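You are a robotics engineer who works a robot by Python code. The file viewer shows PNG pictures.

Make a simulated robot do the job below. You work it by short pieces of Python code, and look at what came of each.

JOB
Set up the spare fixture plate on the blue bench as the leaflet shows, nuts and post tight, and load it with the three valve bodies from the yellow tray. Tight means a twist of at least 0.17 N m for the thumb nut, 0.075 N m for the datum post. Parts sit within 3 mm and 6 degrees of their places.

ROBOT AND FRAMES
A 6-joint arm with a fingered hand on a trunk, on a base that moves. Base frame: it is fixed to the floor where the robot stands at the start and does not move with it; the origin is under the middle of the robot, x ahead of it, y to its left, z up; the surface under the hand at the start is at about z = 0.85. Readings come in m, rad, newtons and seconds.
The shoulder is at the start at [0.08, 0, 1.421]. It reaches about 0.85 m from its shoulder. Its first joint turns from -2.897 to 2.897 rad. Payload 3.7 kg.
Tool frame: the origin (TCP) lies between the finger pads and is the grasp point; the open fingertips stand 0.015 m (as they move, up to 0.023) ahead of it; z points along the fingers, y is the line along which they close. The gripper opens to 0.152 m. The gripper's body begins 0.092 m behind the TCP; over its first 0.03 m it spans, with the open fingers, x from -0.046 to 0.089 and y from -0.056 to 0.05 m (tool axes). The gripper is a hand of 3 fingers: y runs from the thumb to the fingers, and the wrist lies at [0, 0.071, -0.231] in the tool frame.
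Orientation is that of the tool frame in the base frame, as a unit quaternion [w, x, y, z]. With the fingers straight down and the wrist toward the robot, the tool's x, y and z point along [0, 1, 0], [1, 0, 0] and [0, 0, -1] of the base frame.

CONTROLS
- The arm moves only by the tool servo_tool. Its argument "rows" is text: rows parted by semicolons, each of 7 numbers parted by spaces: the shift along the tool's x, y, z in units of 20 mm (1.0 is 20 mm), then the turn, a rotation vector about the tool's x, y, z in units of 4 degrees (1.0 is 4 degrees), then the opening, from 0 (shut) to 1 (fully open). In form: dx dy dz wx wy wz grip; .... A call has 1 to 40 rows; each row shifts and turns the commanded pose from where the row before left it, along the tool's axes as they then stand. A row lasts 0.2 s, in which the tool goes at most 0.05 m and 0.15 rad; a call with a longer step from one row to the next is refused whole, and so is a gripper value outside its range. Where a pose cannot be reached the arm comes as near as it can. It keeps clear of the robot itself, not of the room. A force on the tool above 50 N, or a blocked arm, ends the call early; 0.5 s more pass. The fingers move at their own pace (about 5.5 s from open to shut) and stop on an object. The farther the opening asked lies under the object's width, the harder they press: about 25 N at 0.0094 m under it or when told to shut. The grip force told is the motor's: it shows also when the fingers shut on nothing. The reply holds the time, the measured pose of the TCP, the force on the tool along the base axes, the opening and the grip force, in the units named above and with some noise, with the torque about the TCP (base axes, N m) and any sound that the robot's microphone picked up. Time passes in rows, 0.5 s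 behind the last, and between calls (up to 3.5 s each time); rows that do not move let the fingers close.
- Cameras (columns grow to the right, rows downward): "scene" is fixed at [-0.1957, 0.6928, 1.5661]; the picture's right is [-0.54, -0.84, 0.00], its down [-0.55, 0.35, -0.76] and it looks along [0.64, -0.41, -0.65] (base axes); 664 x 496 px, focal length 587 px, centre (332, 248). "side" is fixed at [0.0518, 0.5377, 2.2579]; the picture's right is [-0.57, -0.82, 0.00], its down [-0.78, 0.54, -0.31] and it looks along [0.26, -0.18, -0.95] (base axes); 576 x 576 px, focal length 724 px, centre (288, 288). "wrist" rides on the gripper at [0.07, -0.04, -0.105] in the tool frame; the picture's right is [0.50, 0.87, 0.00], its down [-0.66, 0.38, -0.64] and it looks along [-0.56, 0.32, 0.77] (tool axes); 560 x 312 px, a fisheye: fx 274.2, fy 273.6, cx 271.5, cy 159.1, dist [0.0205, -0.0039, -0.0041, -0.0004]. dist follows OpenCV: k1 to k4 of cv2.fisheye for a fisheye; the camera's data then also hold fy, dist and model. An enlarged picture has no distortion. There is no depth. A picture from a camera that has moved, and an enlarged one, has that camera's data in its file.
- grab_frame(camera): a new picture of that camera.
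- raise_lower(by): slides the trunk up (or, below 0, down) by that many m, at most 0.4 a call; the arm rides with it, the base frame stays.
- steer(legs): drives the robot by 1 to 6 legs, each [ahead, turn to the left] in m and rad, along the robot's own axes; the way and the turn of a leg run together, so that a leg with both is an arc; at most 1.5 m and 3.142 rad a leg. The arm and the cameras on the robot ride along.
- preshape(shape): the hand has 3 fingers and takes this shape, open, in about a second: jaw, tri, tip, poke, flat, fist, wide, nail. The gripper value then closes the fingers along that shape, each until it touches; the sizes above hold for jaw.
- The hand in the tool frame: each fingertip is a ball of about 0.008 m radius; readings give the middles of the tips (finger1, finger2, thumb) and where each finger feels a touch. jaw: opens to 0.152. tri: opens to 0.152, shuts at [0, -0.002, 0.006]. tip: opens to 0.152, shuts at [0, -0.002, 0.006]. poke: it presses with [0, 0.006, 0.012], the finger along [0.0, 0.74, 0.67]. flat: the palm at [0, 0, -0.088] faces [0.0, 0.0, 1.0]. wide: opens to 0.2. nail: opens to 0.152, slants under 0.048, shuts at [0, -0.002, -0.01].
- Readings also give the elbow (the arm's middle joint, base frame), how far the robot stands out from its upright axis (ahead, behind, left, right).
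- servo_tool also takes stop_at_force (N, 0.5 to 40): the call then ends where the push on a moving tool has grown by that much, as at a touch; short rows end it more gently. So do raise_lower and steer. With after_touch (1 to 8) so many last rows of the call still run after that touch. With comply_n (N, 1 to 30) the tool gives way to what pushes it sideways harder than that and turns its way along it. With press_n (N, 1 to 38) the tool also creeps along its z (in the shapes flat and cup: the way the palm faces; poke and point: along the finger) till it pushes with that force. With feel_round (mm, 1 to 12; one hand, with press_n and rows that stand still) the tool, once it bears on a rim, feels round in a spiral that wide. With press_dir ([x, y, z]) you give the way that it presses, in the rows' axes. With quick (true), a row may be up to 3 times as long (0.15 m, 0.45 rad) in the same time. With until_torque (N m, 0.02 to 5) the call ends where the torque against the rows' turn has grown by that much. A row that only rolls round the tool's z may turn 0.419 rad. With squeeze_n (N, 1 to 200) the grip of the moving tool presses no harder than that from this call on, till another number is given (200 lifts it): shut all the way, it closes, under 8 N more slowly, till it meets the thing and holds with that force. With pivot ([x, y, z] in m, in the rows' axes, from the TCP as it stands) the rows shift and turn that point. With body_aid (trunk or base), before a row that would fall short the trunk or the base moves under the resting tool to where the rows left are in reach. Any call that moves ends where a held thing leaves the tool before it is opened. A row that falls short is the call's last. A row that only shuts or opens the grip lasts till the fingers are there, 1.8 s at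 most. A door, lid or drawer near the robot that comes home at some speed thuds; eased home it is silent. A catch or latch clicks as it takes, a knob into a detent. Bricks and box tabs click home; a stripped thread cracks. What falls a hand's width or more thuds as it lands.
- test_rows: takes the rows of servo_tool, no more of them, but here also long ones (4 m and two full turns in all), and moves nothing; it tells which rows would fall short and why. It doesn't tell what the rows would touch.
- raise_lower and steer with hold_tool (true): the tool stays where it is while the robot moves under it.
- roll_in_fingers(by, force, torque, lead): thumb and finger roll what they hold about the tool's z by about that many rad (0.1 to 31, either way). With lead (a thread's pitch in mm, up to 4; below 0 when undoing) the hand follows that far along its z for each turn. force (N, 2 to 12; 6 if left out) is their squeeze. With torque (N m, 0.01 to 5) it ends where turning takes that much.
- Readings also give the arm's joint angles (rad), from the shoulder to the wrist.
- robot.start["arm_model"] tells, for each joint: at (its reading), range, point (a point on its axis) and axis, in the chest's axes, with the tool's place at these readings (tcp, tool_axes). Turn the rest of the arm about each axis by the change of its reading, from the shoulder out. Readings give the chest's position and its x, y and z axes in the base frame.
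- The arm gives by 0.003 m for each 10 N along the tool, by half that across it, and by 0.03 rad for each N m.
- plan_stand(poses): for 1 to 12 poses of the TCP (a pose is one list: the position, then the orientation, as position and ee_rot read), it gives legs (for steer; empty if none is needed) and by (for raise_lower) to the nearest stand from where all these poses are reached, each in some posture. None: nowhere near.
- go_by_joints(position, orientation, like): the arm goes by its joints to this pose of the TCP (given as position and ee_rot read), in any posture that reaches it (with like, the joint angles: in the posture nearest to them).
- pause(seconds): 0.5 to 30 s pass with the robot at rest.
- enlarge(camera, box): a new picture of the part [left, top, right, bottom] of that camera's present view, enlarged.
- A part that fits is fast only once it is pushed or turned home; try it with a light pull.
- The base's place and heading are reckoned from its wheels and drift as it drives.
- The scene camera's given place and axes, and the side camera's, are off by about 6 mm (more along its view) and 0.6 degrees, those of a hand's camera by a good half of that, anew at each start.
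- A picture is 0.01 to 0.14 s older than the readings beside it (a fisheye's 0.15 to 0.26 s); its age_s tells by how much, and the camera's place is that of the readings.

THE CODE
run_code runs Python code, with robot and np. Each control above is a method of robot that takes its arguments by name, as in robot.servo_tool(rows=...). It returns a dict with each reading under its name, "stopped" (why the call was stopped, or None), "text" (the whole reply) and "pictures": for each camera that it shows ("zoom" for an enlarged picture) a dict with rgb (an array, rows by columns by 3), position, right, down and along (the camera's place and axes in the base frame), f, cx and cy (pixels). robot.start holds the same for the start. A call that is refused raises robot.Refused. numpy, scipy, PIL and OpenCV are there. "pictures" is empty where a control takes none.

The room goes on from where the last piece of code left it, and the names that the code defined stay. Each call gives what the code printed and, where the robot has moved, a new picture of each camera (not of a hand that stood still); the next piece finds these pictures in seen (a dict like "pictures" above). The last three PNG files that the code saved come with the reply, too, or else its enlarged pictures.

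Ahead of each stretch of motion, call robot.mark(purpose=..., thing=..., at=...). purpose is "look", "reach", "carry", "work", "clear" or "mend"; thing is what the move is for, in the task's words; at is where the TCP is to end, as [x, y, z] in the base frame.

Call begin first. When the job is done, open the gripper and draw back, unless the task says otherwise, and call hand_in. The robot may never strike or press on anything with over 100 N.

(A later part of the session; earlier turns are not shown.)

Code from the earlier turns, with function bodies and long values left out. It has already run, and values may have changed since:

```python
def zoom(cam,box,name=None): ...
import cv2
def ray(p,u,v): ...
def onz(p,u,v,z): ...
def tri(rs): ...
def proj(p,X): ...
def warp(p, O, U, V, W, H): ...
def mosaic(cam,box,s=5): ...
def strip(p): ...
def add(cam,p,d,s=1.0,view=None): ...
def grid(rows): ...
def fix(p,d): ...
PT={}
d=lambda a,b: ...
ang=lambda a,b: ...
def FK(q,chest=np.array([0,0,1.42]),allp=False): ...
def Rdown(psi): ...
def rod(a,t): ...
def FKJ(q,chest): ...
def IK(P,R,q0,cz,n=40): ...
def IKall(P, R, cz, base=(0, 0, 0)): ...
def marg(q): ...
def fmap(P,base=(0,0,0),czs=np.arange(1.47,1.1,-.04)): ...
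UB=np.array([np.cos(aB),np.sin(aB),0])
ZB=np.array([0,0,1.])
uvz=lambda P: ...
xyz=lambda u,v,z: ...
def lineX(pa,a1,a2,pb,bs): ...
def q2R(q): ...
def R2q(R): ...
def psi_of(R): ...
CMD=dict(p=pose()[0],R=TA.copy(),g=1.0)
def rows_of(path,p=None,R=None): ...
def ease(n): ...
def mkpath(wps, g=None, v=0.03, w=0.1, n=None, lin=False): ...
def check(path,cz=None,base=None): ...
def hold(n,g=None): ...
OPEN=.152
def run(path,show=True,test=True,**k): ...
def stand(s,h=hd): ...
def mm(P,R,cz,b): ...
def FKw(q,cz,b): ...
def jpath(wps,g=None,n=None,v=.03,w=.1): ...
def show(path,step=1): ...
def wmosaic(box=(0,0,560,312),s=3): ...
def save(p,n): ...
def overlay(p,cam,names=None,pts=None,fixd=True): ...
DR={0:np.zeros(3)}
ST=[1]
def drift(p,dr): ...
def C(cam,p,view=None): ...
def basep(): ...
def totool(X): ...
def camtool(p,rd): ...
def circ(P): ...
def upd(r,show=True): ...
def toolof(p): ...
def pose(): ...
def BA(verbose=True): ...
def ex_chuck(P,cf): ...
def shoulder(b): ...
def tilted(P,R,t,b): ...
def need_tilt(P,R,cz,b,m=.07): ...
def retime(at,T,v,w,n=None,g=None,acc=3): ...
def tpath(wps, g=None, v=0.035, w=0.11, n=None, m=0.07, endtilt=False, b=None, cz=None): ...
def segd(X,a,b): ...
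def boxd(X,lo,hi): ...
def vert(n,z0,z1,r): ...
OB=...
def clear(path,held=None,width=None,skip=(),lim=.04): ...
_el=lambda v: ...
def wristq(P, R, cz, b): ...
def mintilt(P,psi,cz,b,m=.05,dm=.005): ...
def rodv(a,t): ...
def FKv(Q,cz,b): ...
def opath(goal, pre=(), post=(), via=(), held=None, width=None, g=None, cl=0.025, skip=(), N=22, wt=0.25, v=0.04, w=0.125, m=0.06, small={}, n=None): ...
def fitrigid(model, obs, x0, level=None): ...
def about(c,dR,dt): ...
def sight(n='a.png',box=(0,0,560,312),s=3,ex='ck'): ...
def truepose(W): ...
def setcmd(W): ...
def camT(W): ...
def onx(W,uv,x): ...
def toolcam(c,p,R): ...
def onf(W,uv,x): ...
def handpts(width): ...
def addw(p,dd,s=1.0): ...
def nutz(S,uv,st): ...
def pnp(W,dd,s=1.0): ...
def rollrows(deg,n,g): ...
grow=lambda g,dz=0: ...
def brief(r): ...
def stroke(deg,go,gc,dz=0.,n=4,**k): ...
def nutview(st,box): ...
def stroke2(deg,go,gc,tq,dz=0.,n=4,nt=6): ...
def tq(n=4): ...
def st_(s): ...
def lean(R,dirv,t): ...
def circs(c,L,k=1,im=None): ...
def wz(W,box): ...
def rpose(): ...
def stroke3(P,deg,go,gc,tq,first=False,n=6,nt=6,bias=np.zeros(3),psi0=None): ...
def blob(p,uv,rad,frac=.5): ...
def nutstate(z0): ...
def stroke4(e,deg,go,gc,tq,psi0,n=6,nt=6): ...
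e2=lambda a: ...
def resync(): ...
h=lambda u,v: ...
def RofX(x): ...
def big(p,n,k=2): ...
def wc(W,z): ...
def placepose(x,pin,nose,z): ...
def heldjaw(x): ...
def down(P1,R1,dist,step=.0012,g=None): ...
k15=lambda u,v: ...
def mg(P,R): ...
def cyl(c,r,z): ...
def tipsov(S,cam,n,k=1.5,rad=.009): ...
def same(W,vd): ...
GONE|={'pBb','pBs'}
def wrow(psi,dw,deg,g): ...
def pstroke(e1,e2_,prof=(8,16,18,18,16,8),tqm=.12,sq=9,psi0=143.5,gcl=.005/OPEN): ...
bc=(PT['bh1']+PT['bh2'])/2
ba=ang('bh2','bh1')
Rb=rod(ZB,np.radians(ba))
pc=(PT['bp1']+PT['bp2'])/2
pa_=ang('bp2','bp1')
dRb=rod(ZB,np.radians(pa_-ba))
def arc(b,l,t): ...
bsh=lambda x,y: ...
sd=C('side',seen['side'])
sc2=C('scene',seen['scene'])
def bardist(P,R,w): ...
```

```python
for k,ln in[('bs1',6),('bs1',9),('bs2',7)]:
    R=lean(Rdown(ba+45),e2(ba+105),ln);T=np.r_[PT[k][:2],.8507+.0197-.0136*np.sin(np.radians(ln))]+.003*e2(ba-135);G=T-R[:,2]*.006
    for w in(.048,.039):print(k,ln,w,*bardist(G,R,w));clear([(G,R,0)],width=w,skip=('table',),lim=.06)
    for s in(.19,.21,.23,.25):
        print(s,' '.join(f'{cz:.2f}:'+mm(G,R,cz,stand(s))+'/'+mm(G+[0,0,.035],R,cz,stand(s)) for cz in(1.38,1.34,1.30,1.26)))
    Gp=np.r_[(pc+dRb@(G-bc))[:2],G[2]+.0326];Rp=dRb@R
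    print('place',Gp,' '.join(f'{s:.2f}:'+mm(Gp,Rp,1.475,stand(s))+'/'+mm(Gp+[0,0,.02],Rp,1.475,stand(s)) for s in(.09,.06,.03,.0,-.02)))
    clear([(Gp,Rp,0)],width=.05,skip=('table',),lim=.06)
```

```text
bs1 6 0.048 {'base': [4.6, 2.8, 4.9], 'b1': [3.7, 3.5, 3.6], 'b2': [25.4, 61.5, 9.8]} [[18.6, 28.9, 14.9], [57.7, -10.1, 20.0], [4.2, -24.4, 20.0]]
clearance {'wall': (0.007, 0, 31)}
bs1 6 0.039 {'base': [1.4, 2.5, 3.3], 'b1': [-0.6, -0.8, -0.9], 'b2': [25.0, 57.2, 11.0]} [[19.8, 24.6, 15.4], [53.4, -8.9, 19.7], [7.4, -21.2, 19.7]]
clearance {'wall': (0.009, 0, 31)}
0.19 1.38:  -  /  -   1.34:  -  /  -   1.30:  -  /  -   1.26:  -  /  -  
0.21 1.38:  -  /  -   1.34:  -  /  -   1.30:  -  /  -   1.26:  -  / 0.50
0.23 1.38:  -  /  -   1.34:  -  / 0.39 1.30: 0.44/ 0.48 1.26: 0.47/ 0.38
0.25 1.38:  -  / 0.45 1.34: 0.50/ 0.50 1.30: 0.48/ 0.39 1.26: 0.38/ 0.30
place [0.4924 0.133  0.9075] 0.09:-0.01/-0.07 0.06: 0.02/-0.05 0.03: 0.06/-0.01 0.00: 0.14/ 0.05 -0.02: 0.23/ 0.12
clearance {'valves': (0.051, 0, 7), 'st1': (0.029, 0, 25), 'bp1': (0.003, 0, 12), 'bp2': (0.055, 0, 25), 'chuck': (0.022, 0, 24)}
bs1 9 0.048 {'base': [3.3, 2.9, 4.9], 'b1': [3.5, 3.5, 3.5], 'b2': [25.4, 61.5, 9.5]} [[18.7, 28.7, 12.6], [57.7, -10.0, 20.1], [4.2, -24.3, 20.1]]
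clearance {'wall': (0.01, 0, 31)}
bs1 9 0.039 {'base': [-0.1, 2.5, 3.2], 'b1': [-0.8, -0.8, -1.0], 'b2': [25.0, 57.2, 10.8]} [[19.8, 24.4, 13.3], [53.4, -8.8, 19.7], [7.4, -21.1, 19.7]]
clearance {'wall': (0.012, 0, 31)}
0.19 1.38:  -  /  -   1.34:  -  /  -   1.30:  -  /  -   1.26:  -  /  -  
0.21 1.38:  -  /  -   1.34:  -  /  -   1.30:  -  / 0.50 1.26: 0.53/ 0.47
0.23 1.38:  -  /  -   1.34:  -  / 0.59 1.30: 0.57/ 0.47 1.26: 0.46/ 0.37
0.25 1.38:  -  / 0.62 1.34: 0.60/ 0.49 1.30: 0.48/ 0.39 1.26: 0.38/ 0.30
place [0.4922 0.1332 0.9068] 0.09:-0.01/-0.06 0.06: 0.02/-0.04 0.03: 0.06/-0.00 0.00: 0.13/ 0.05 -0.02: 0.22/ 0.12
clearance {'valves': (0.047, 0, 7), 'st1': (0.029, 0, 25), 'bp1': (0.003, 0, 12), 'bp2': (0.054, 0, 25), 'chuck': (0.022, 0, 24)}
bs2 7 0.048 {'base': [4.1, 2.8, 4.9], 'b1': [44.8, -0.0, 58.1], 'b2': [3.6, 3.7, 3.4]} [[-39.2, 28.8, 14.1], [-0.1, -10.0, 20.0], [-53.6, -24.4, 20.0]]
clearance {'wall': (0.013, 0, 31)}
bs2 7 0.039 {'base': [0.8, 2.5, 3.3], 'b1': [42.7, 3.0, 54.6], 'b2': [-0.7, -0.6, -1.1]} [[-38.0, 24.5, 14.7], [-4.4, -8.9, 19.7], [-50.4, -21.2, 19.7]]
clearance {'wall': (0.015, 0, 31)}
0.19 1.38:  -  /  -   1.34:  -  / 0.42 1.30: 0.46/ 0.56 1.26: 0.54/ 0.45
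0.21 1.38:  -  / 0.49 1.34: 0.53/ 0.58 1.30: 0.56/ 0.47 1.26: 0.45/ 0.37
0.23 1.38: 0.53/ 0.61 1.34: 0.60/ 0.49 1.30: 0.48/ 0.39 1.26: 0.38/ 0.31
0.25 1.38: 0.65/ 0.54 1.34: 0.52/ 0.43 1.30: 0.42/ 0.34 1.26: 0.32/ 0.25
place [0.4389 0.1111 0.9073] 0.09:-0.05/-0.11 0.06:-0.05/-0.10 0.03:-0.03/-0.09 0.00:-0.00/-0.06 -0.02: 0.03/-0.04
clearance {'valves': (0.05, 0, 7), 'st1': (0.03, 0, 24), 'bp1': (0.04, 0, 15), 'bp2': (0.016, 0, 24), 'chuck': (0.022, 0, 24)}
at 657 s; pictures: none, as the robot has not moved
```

```python
ln=8;RB=lean(Rdown(ba+45),e2(ba+105),ln);TB=np.r_[PT['bs1'][:2],.8507+.0197-.0136*np.sin(np.radians(ln))]+.003*e2(ba-135);GB=TB-RB[:,2]*.006
DRV=.143;DZ=.175;hdg=np.degrees(basep()[2])
Hh=xyz(.79,.35,.925);Ppre=Hh-DRV*e2(hdg)+[0,0,DZ]
p0,R0=CMD['p'].copy(),CMD['R'].copy();go=.05/OPEN
rel=[(p0+[0,0,z],R0,go) for z in(.0001,.0003,.003,.010)]
keep=dict(CMD);CMD['p']=rel[-1][0];CMD['g']=go
pa=opath((Ppre,RB),pre=[(p0+[0,0,.04]+.003*e2(153),R0),(p0+[0,0,.075]+.03*e2(153),Rdown(96)),(p0+[0,0,.092]+.07*e2(146),Rdown(102))],g=go,width=.05,m=.08)
CMD.update(keep)
show(pa);clear(pa[1:],width=.03);clear(pa[3:],width=.05)
clear([(Ppre+DRV*e2(hdg)*f,RB,go) for f in np.linspace(0,1,6)]+[(Hh+[0,0,DZ*f],RB,go) for f in np.linspace(1,0,8)],width=.05,lim=.07)
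print(robot.test_rows(rows=rows_of(rel+pa))['text'])
```

```text
[ 0.535 -0.316  0.974] psi 93 tilt 1 0.54
[ 0.533 -0.314  0.994] psi 93 tilt 1 0.48
[ 0.522 -0.302  1.021] psi 95 tilt 0 0.38
[ 0.503 -0.278  1.041] psi 99 tilt 0 0.29
[ 0.5   -0.244  1.049] psi 103 tilt 0 0.25
[ 0.512 -0.208  1.05 ] psi 107 tilt 0 0.21
[ 0.523 -0.172  1.052] psi 110 tilt 0 0.18
[ 0.535 -0.137  1.054] psi 114 tilt 0 0.15
[ 0.546 -0.101  1.056] psi 118 tilt 0 0.13
[ 0.557 -0.065  1.058] psi 121 tilt 0 0.11
[ 0.567 -0.029  1.06 ] psi 125 tilt 0 0.1
[0.578 0.007 1.062] psi 128 tilt 0 0.09
[0.588 0.043 1.065] psi 132 tilt 0 0.08
[0.598 0.079 1.068] psi 135 tilt 0 0.08
[0.607 0.115 1.072] psi 138 tilt 0 0.08
[0.615 0.152 1.076] psi 141 tilt 0 0.09
[0.623 0.188 1.081] psi 143 tilt 0 0.1
[0.63  0.224 1.086] psi 146 tilt 0 0.12
[0.638 0.261 1.092] psi 149 tilt 1 0.16
[0.645 0.292 1.096] psi 151 tilt 4 0.21
[0.649 0.312 1.099] psi 152 tilt 7 0.25
[0.65  0.319 1.1  ] psi 152 tilt 8 0.27
clearance {'post': (0.004, 1, 12)}
clearance {'post': (0.028, 0, 24)}
clearance {'wall': (0.053, 13, 31), 'leaflet': (0.035, 12, 40), 'table': (0.049, 13, 0)}
every row is in reach
fingertips at the last pose, as now bent (base frame): [[0.469, 0.539, 1.094], [0.479, 0.555, 1.096], [0.49, 0.54, 1.096]]
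at 657 s; pictures: scene, wrist, side
```

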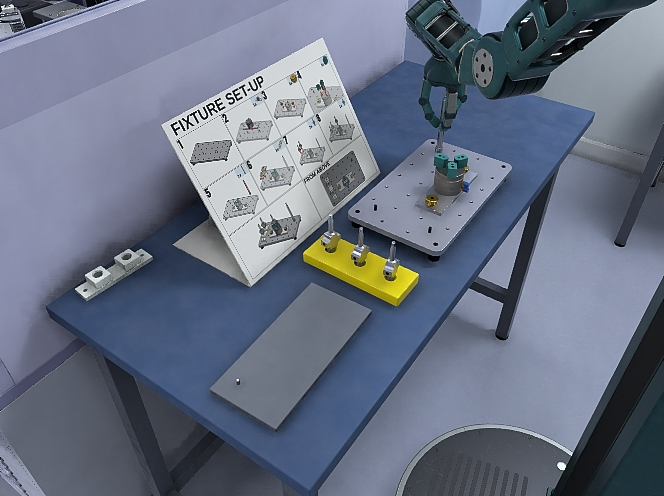

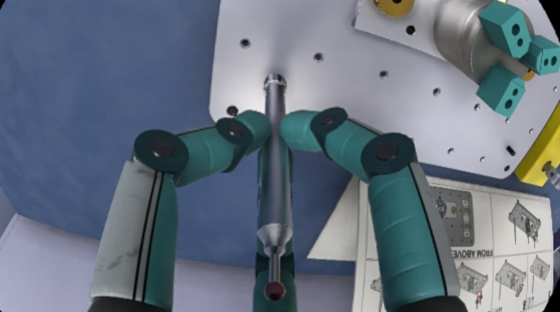

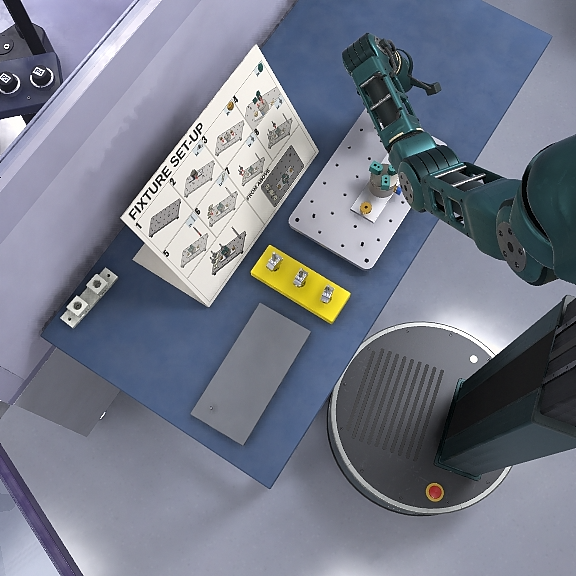

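```python
robot.mark(purpose='clear',thing='datum post',at=pa[2][0].tolist())
r=run(rel+pa[:1],show=False);brief(r)
if not r['stopped']:
    robot.mark(purpose='reach',thing='nest bar',at=GB.tolist())
    r=run(pa[1:]+pa[-1:]*1)
W=sight('a.png')
S1=mosaic('scene',[400,80,500,220],6);big(S1,'b.png',1.5)
```

```text
pose err mm [-1.5  -0.82 -0.83] deg [-0.12  0.03 -0.14]
t 660.6 pos [0.6147, -0.0862, 0.9723] psi 93.3 F [0.0, -1.1, -0.3] T [0.05, 0.0, -0.03] w 0.0492 0.1 None []
t: 665.3
position: [0.4787, 0.545, 1.1021]
wrist_force: [0.7, -0.4, -0.1]
torque: [-0.01, -0.02, 0.02]
grip_width: 0.0491
grip_force: 0.1
shape: tip
fingertips: [[0.0287, 0.0172, 0.0059], [-0.029, 0.0175, 0.0058], [0.0001, -0.033, 0.006]]
joint angles: [-0.464, 0.791, 0.0, 1.162, -0.778, -1.744, -1.766]
joints allow a turn about the tool's z of: [0.698, -1.222]
trunk travel left (down, up): [-0.836, 0.004]
pose err mm [1.97 0.4  2.24] deg [ 0.02  0.01 -0.17]
at 665 s; pictures: scene, wrist, side, a.png, b.png
```

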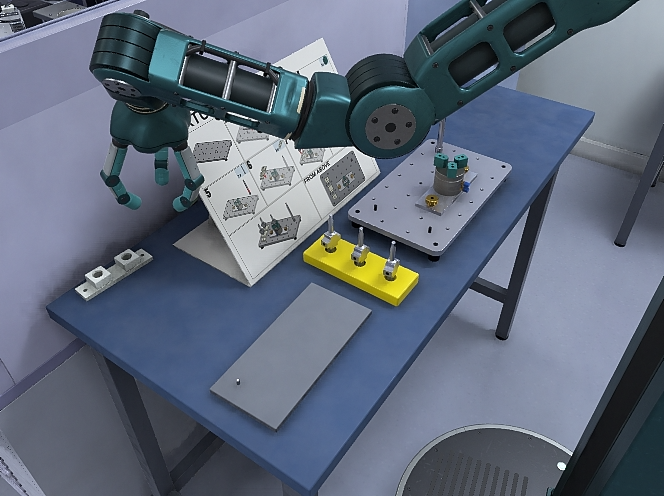

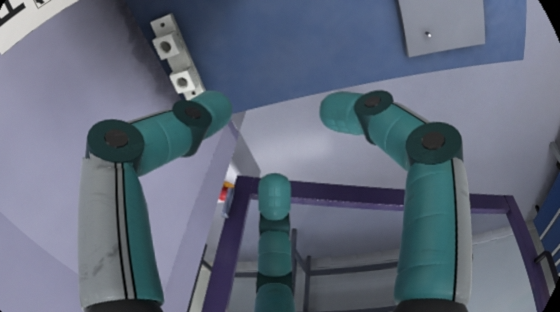

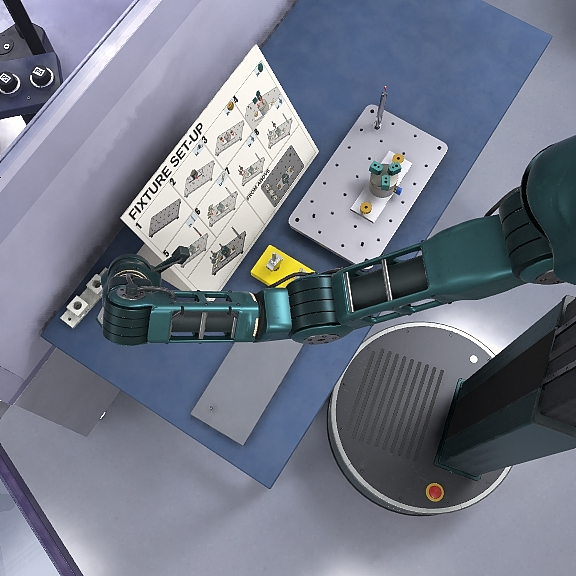

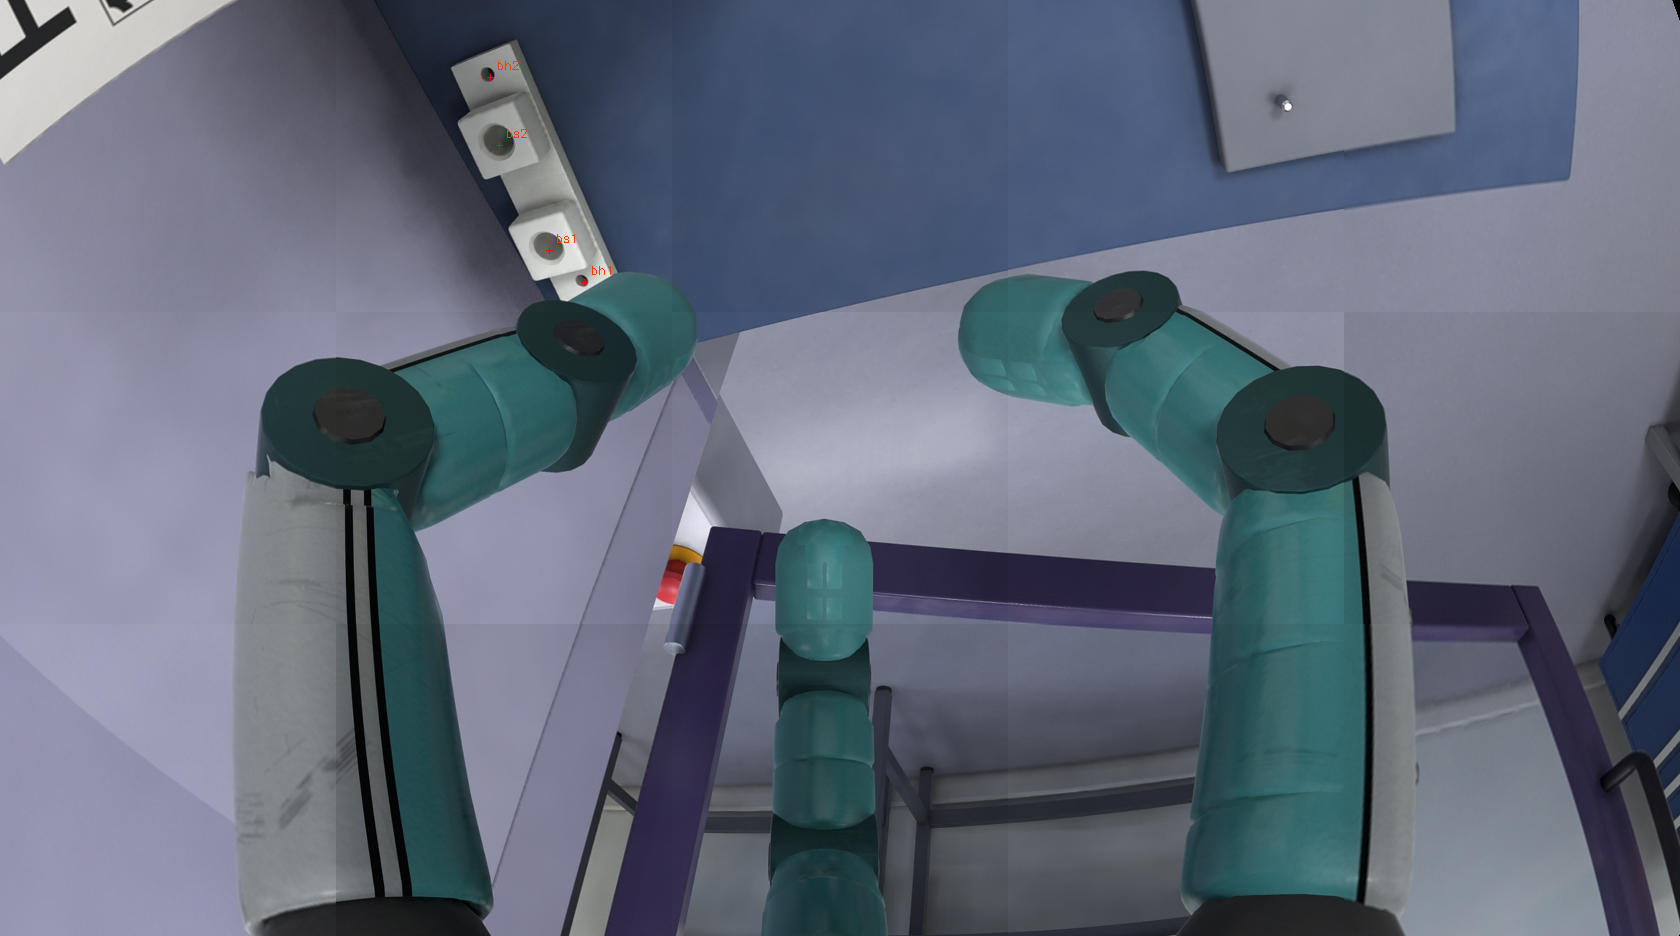

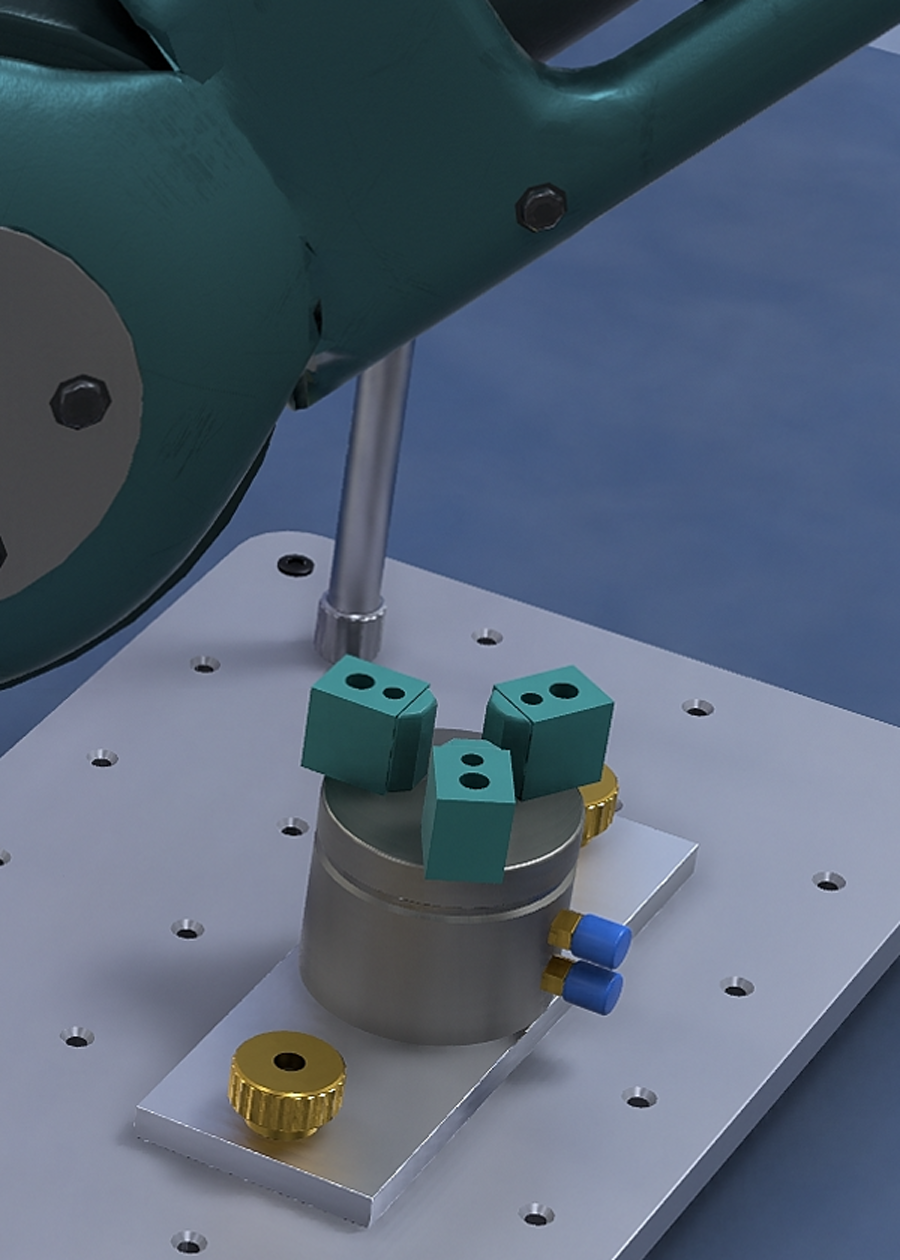

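```python
PT['peg']=np.array([.3154,.5341,.870]);GONE.discard('peg')
cw=pnp(W,{'bh2':(488,74),'bs2':(498,142),'bs1':(547,248),'bh1':(582,281)},3)
print(onz(cw,1287,106,.87)-PT['peg'])
SW=mosaic('scene',[0,300,110,420],6);save(SW,'a.png');SX=mosaic('side',[0,290,110,410],6);save(SX,'b.png')
def onu(c,u,v,U):
    o,dd=ray(c,u,v);return o+dd*(U-o@UB)/(dd@UB)
im=SW['rgb'].copy();im2=SX['rgb'].copy()
for U,col in[(.875,(255,0,0)),(.888,(0,255,0)),(.90,(0,0,255))]:
    X=[onu(cw,*uv,U) for uv in[(682,372),(600,575),(545,725),(492,888)]];print(U,[uvz(x).round(3).tolist() for x in X])
    for a,b_ in zip(X,X[1:]):
        for f in np.linspace(0,1,15):
            for I,c in[(im,C('scene',SW)),(im2,C('side',SX))]:
                u,v=proj(c,a+(b_-a)*f);cv2.circle(I,(int(u),int(v)),1,col,-1)
save(im,'a.png');save(im2,'b.png')
```

```text
pnp max res 0.9 vd [ 0.0002  0.0003  0.0003 -0.0021  0.002  -0.0005] tool [0.4823 0.5428 1.1024] psi 152.21 z [ 0.1162  0.0768 -0.9903]
[-0.0001 -0.0004  0.    ]
0.875 [[0.875, 0.52, 0.745], [0.875, 0.517, 0.936], [0.875, 0.516, 1.033], [0.875, 0.517, 1.119]]
0.888 [[0.888, 0.534, 0.722], [0.888, 0.531, 0.923], [0.888, 0.53, 1.025], [0.888, 0.53, 1.115]]
0.9 [[0.9, 0.546, 0.701], [0.9, 0.544, 0.91], [0.9, 0.543, 1.017], [0.9, 0.543, 1.111]]
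at 665 s; pictures: a.png, b.png
```

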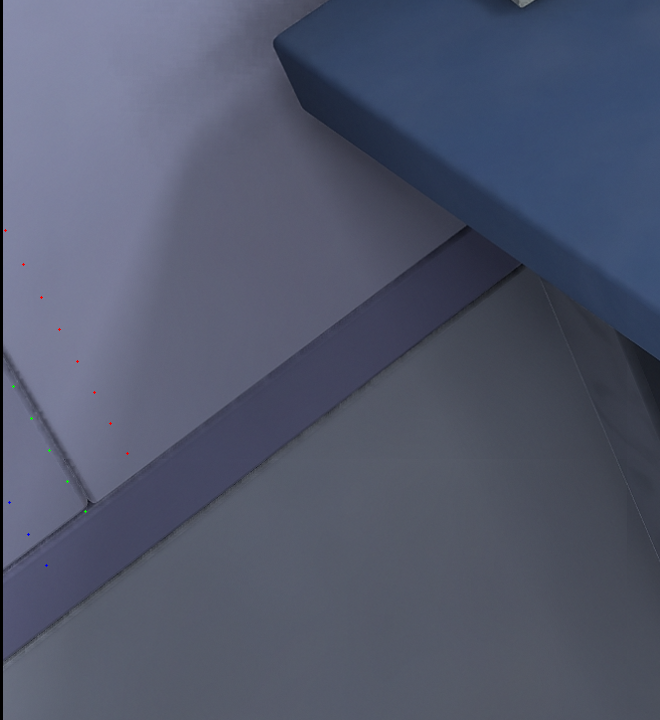

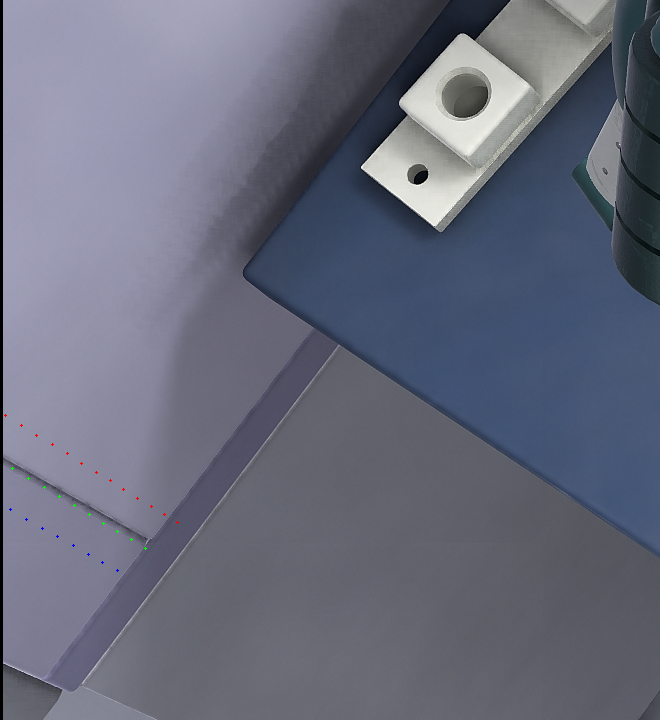

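```python
OB['wall']=lambda X:boxd(X,[.885,-2,0],[2,2,1.26])
r=robot.steer(legs=[[DRV,0]]);upd(r)
DR[5]=DR[4].copy();ST[0]=5;resync();print(uvz(CMD['p']))
if not r['stopped'] and abs(uvz(CMD['p'])[0]-.794)<.012:
    r=robot.raise_lower(by=-DZ);upd(r);upd(robot.pause(seconds=.6),False);resync();print(uvz(CMD['p']))
W=sight('a.png')
S2=mosaic('scene',[40,180,190,325],6);big(S2,'b.png',1.5)
```

```text
t: 667.1
position: [0.5961, 0.6295, 1.1008]
wrist_force: [0.3, 0.4, 0.2]
torque: [0.01, 0.01, 0.0]
grip_width: 0.0491
grip_force: 0.1
shape: tip
fingertips: [[0.0287, 0.0172, 0.0059], [-0.029, 0.0175, 0.0058], [0.0001, -0.033, 0.006]]
joint angles: [-0.464, 0.789, 0.0, 1.162, -0.778, -1.744, -1.766]
trunk travel left (down, up): [-0.836, 0.004]
[0.7918 0.352  1.1004]
t: 669.9
position: [0.5947, 0.6278, 0.9276]
wrist_force: [-0.6, 0.2, 0.1]
torque: [0.03, -0.03, 0.02]
grip_width: 0.0491
grip_force: 0.1
shape: tip
fingertips: [[0.0287, 0.0172, 0.0059], [-0.029, 0.0175, 0.0058], [0.0001, -0.033, 0.006]]
joint angles: [-0.464, 0.791, 0.0, 1.162, -0.778, -1.744, -1.766]
trunk travel left (down, up): [-0.661, 0.179]
[0.7892 0.3504 0.9266]
at 670 s; pictures: scene, wrist, side, a.png, b.png
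```

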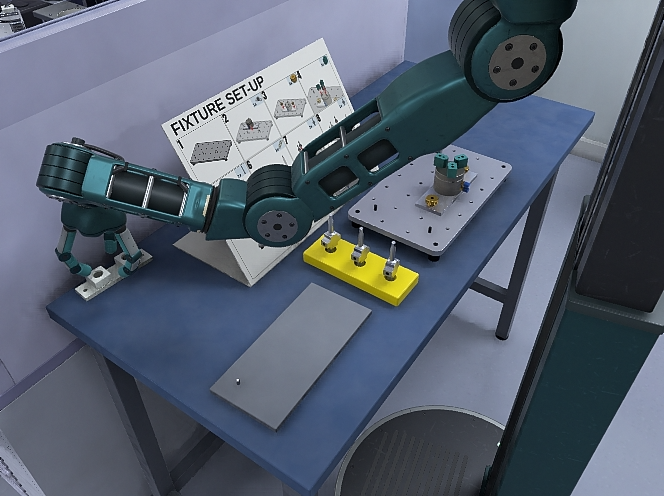

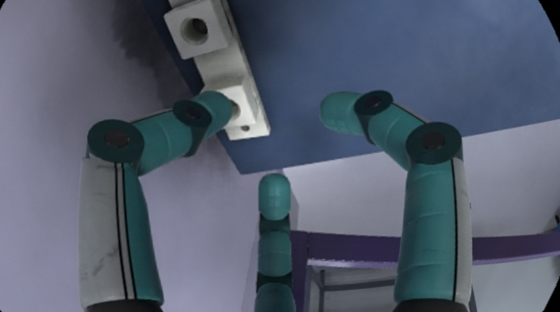

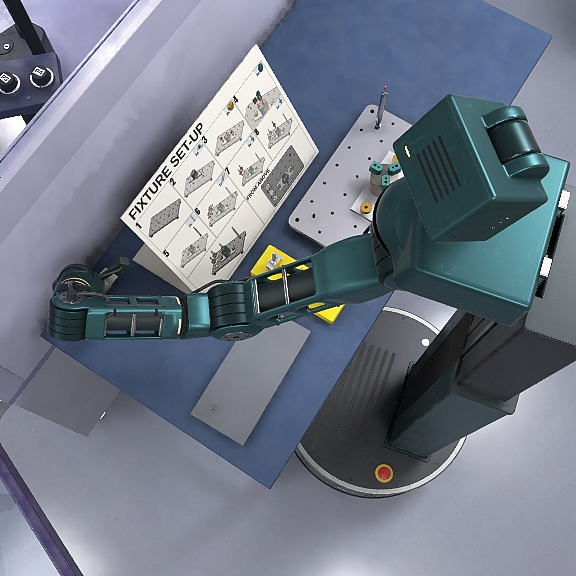

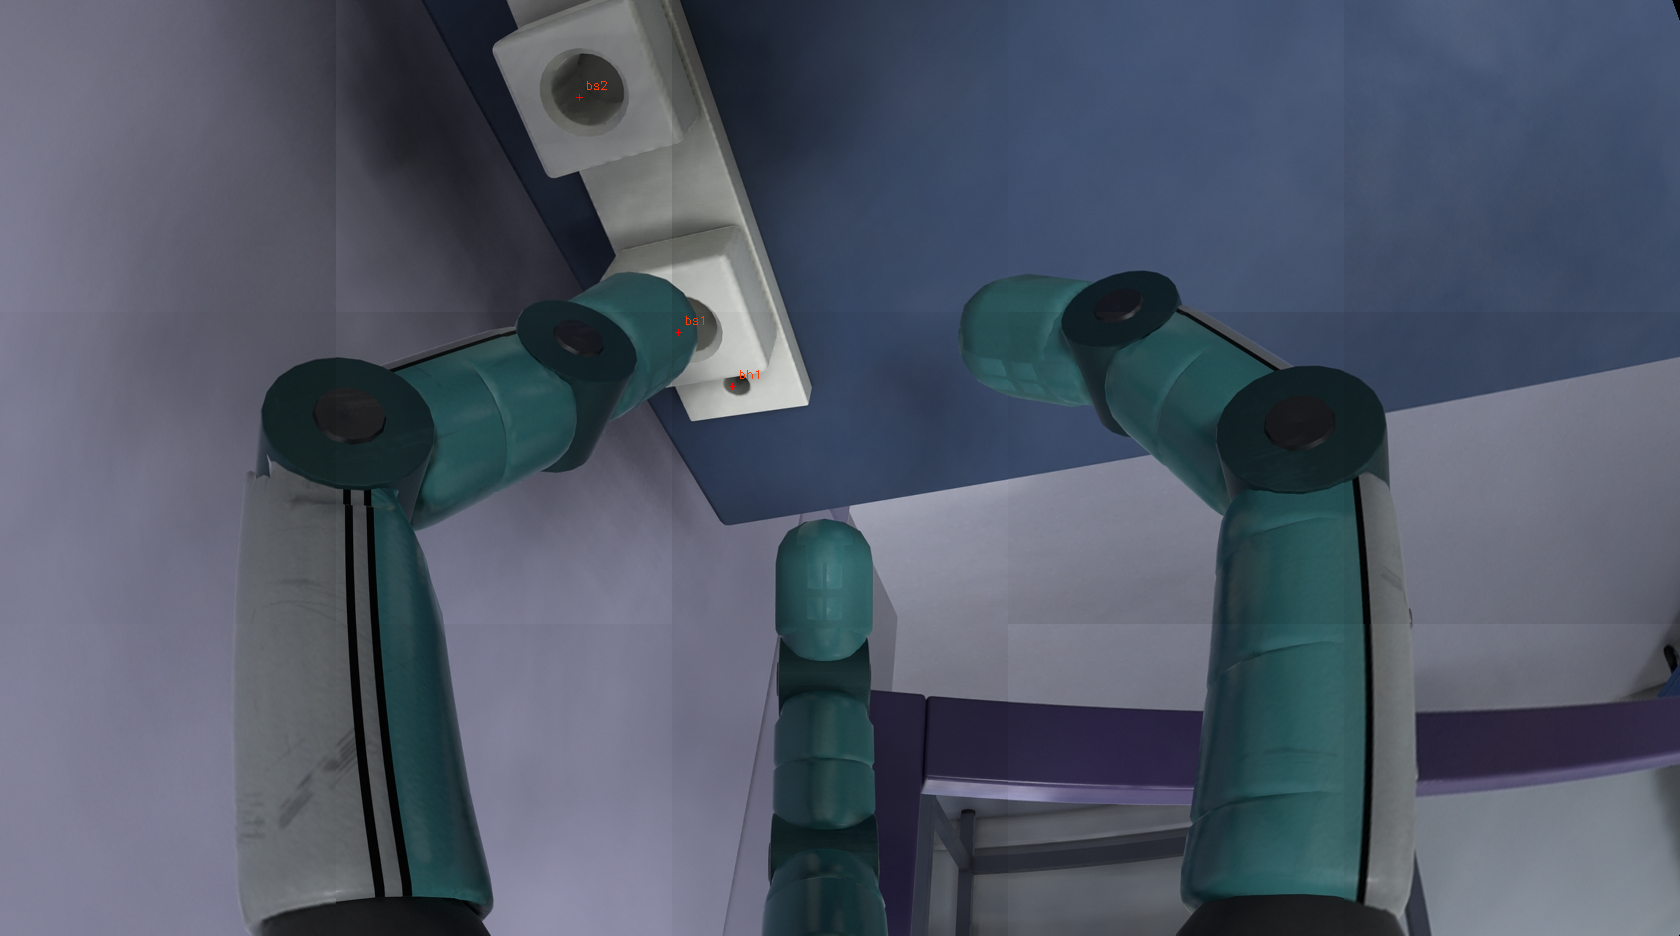

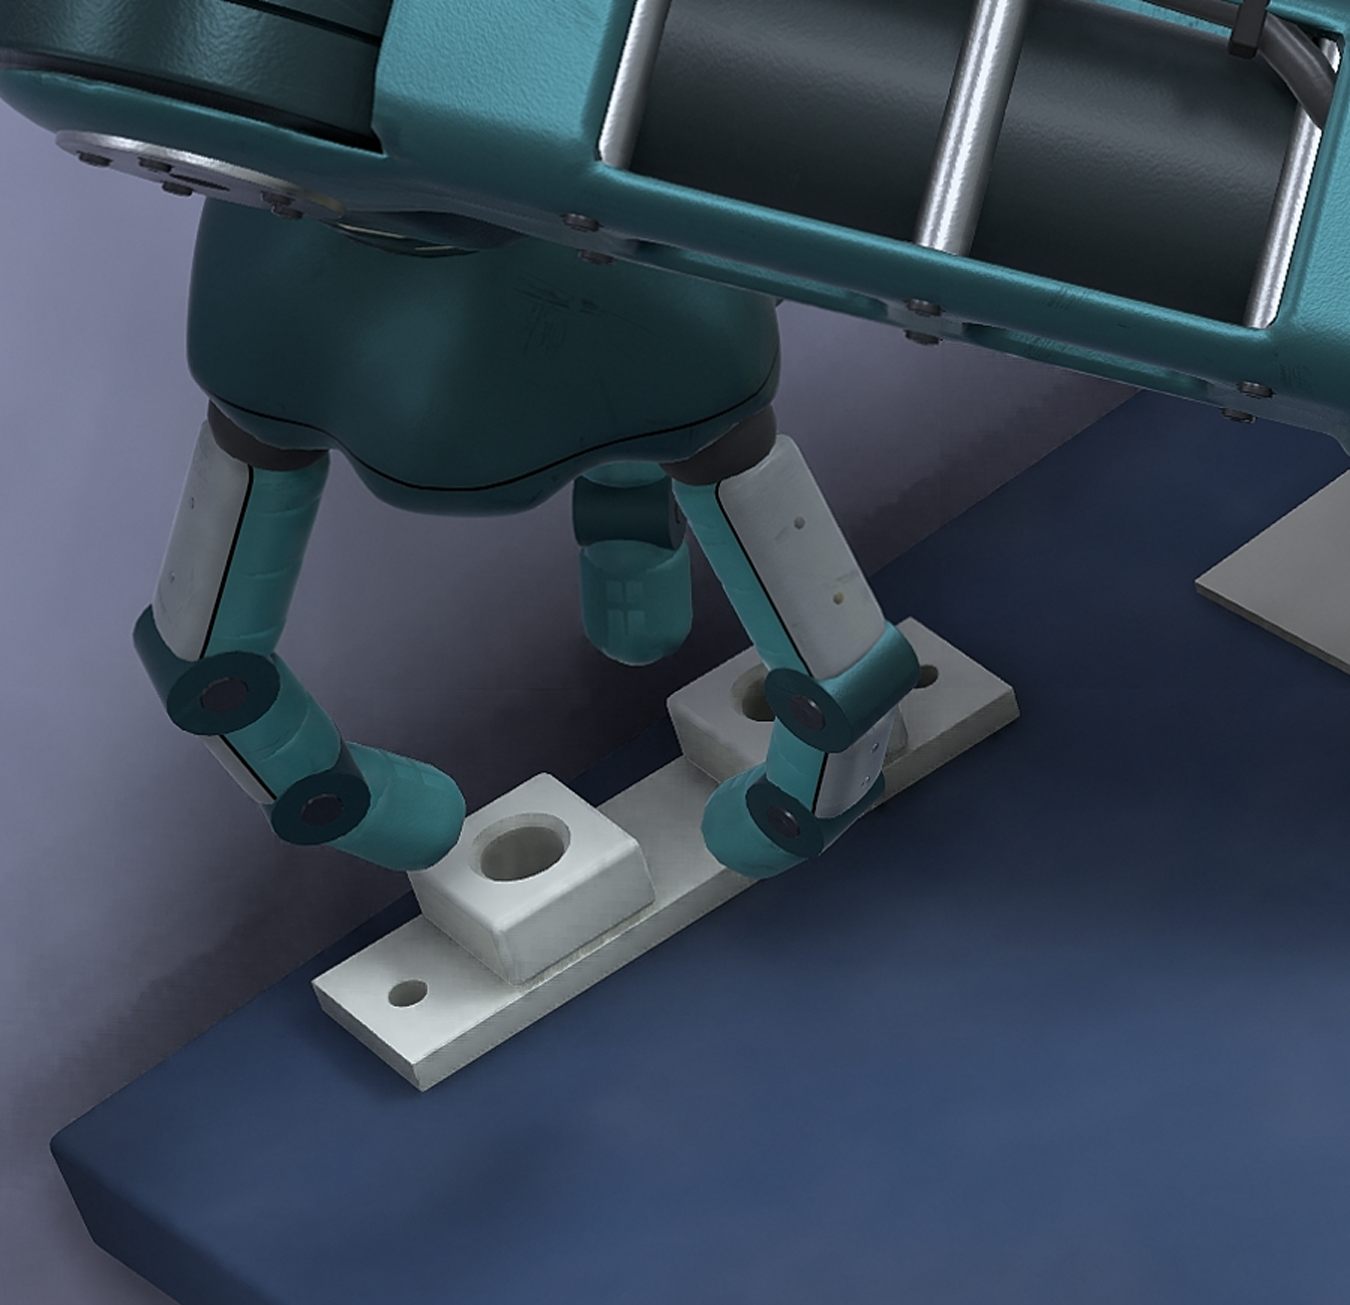

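```python
MB={k:np.array(v)/1000 for k,v in dict(h1=(58,0,8),h2=(-58,0,8),s1=(29,0,24),s2=(-29,0,24),c1l=(68,17,8),c1r=(68,-17,8),c2l=(-68,17,8),c2r=(-68,-17,8),h10=(58,0,0),h20=(-58,0,0),c1l0=(68,17,0),c1r0=(68,-17,0),c2l0=(-68,17,0),c2r0=(-68,-17,0)).items()}
bo=np.r_[bc[:2],.8508]
for k in('c1l','c1r'):PT['k'+k]=bo+Rb@MB[k]
PT['bs1']=bo+Rb@MB['s1'];PT['bs2']=bo+Rb@MB['s2']
cw=pnp(W,{'bs2':(585,92),'bh1':(737,385),'kc1r':(691,421),'kc1l':(808,405)},3)
ln=8.5;RB=lean(Rdown(ba+45),e2(ba+105),ln);TB=np.r_[PT['bs1'][:2],.8507+.0197-.0136*np.sin(np.radians(ln))]+.003*e2(ba-135);GB=TB-RB[:,2]*.006
pa=mkpath([(GB+[0,0,.035]-.012*UB,RB),(GB+[0,0,.019],RB)],n=5);show(pa);clear(pa)
r=run(pa+pa[-1:]*2)
W=sight('a.png',(100,0,460,250),3)
S2=mosaic('scene',[40,180,190,325],6);big(S2,'b.png',1.5)
```

```text
pnp max res 0.9 vd [-0.0008  0.0004  0.0002 -0.0008 -0.0018 -0.0009] tool [0.5995 0.6243 0.9268] psi 152.17 z [ 0.1179  0.0777 -0.99  ]
[0.797 0.35  0.925] psi 152 tilt 8 0.29
[0.81  0.35  0.918] psi 152 tilt 8 0.35
[0.822 0.35  0.909] psi 152 tilt 8 0.41
[0.831 0.35  0.898] psi 152 tilt 8 0.47
[0.834 0.35  0.893] psi 152 tilt 8 0.5
clearance {'wall': (0.006, 4, 31), 'table': (0.018, 4, 0)}
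t: 671.9
position: [0.6333, 0.6448, 0.8943]
wrist_force: [-0.7, 0.0, -0.1]
mean force: [0.52, 0.25, -0.08]
torque: [0.01, 0.02, 0.0]
grip_width: 0.0491
grip_force: 0.1
shape: tip
fingertips: [[0.0287, 0.0172, 0.0059], [-0.029, 0.0175, 0.0058], [0.0001, -0.033, 0.006]]
joint angles: [-0.421, 0.908, 0.0, 0.785, -0.766, -1.522, -1.614]
joints allow a turn about the tool's z of: [0.349, -1.222]
trunk travel left (down, up): [-0.661, 0.179]
pose err mm [-3.15  1.63  0.6 ] deg [-0.12 -0.12 -0.06]
at 672 s; pictures: scene, wrist, side, a.png, b.png
```

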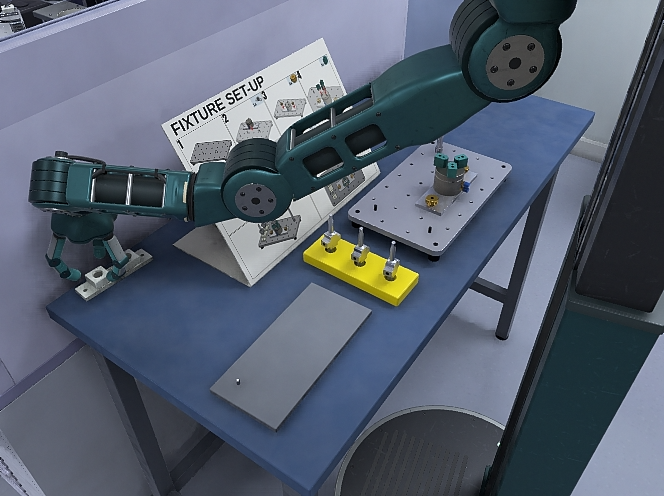

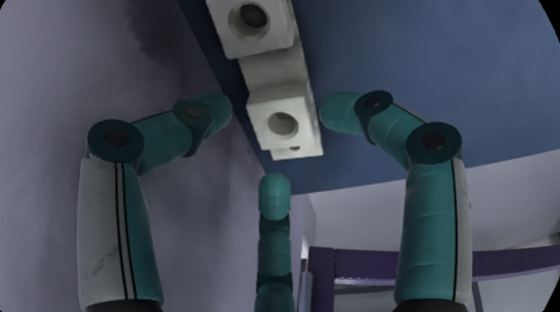

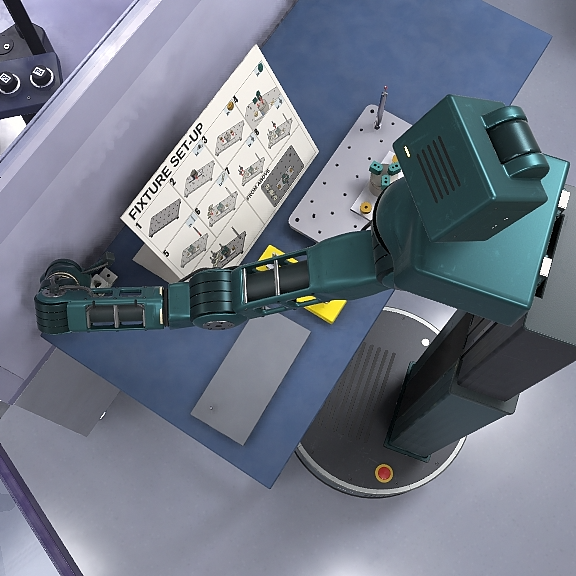

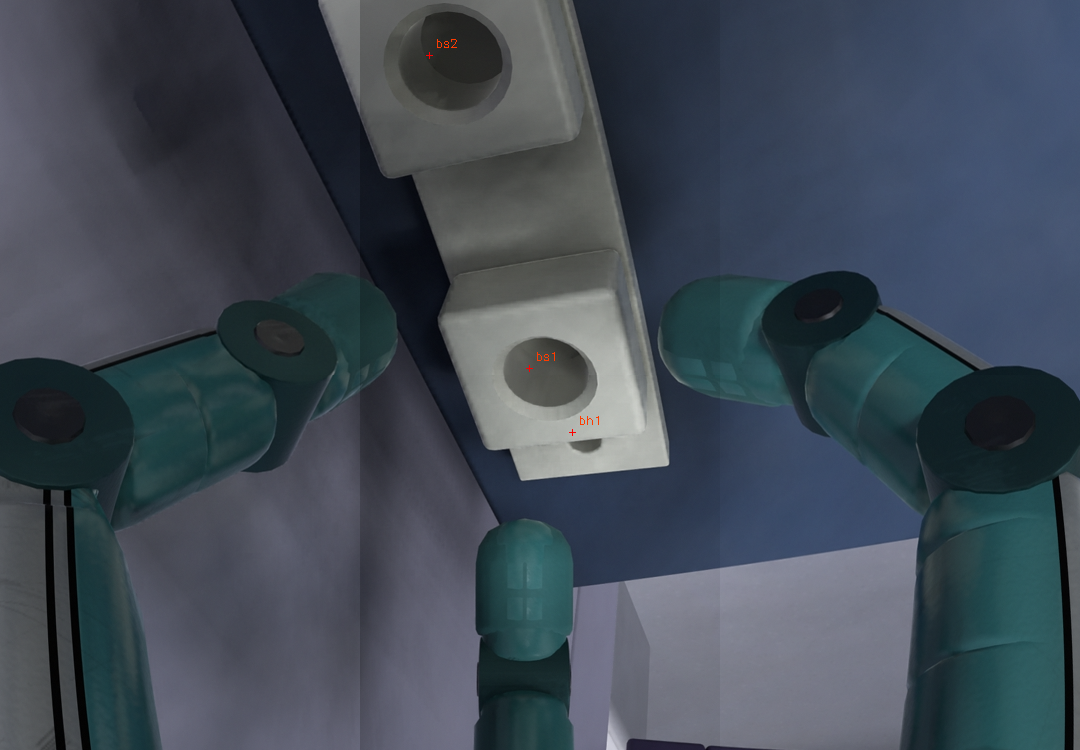

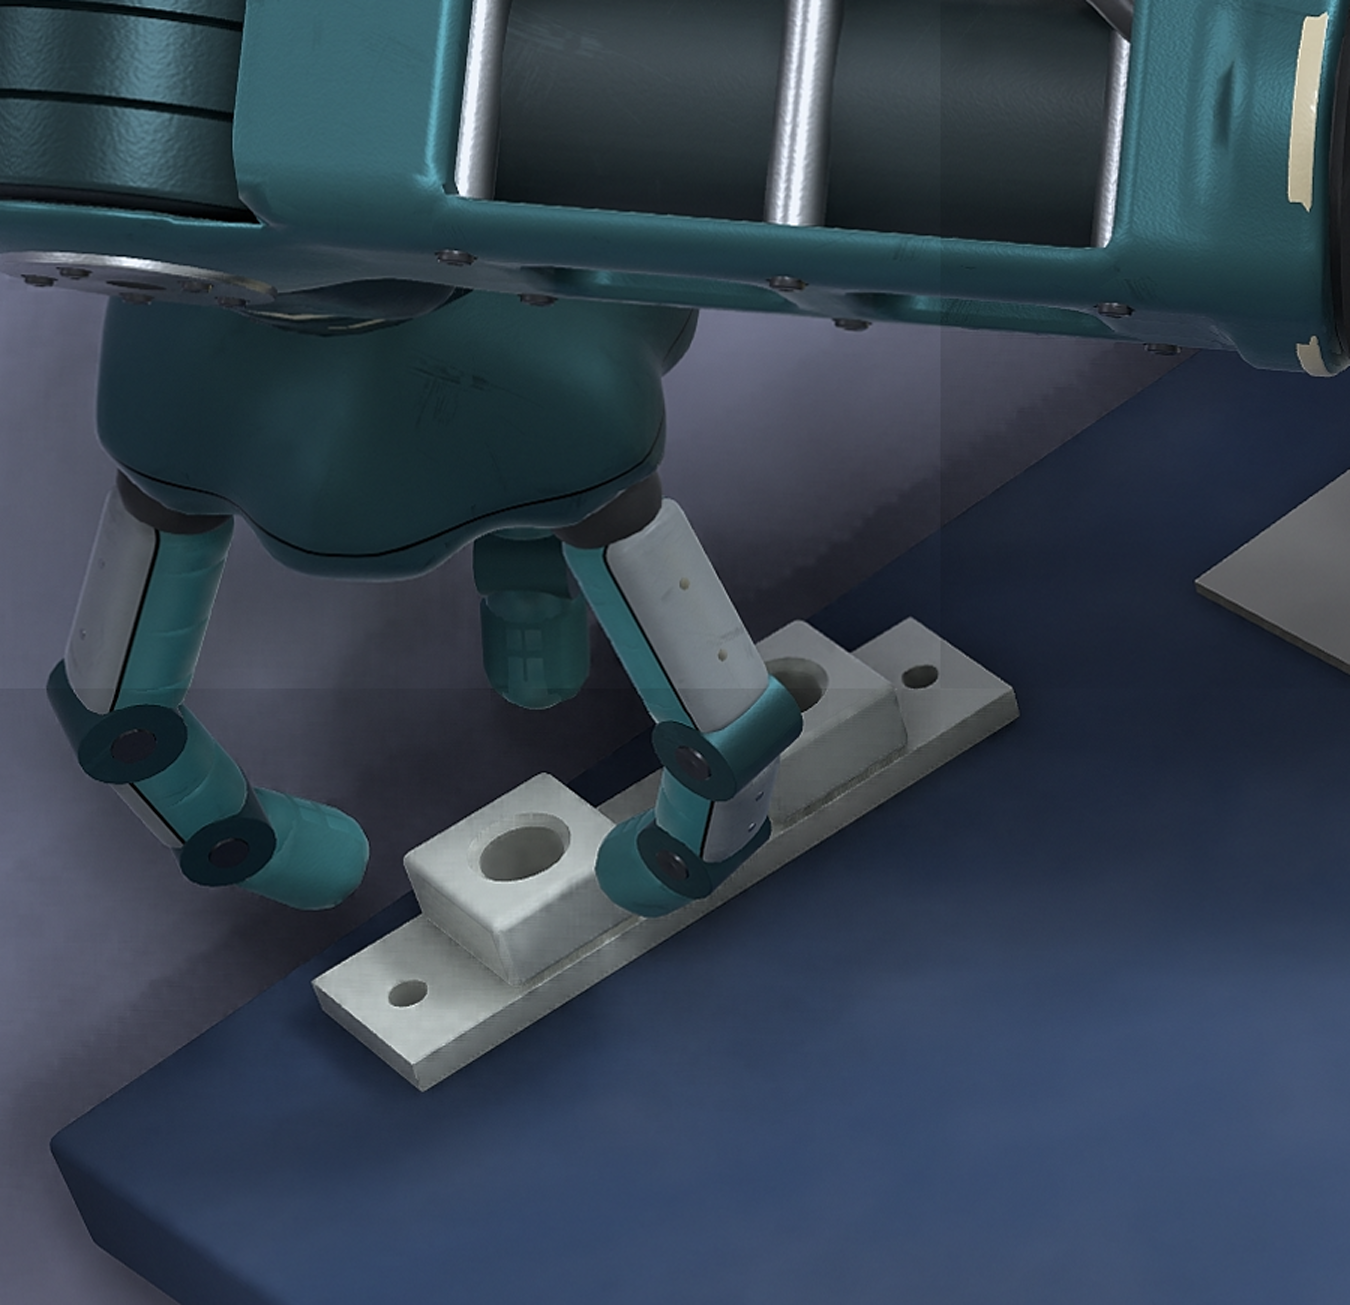

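```python
cw=pnp(W,{'bs2':(449,66),'bs1':(550,380),'kc1r':(521,481),'kc1l':(668,465)},3)
print((CMD['p']-GB)*1000,bardist(CMD['p']-[0,0,.019],CMD['R'],.05))
tipsov(S2,'scene','b.png');save(circs(cw,[(PT['bs1'],.009),(PT['bs2'],.009),(PT['bh1'],.0035)]),'a.png')
```

```text
pnp max res 4.3 vd [-0.0024 -0.0013 -0.0005  0.0023 -0.0033 -0.0011] tool [0.6386 0.6402 0.8936] psi 152.09 z [ 0.1301  0.0751 -0.9887]
[-0.2201  0.2783 19.2385] ({'base': [4.3, 3.0, 5.8], 'b1': [4.3, 4.8, 4.4], 'b2': [25.8, 62.8, 9.7]}, [[18.8, 29.5, 13.0], [59.0, -10.5, 20.2], [3.7, -25.1, 20.6]])
at 672 s; pictures: b.png, a.png
```

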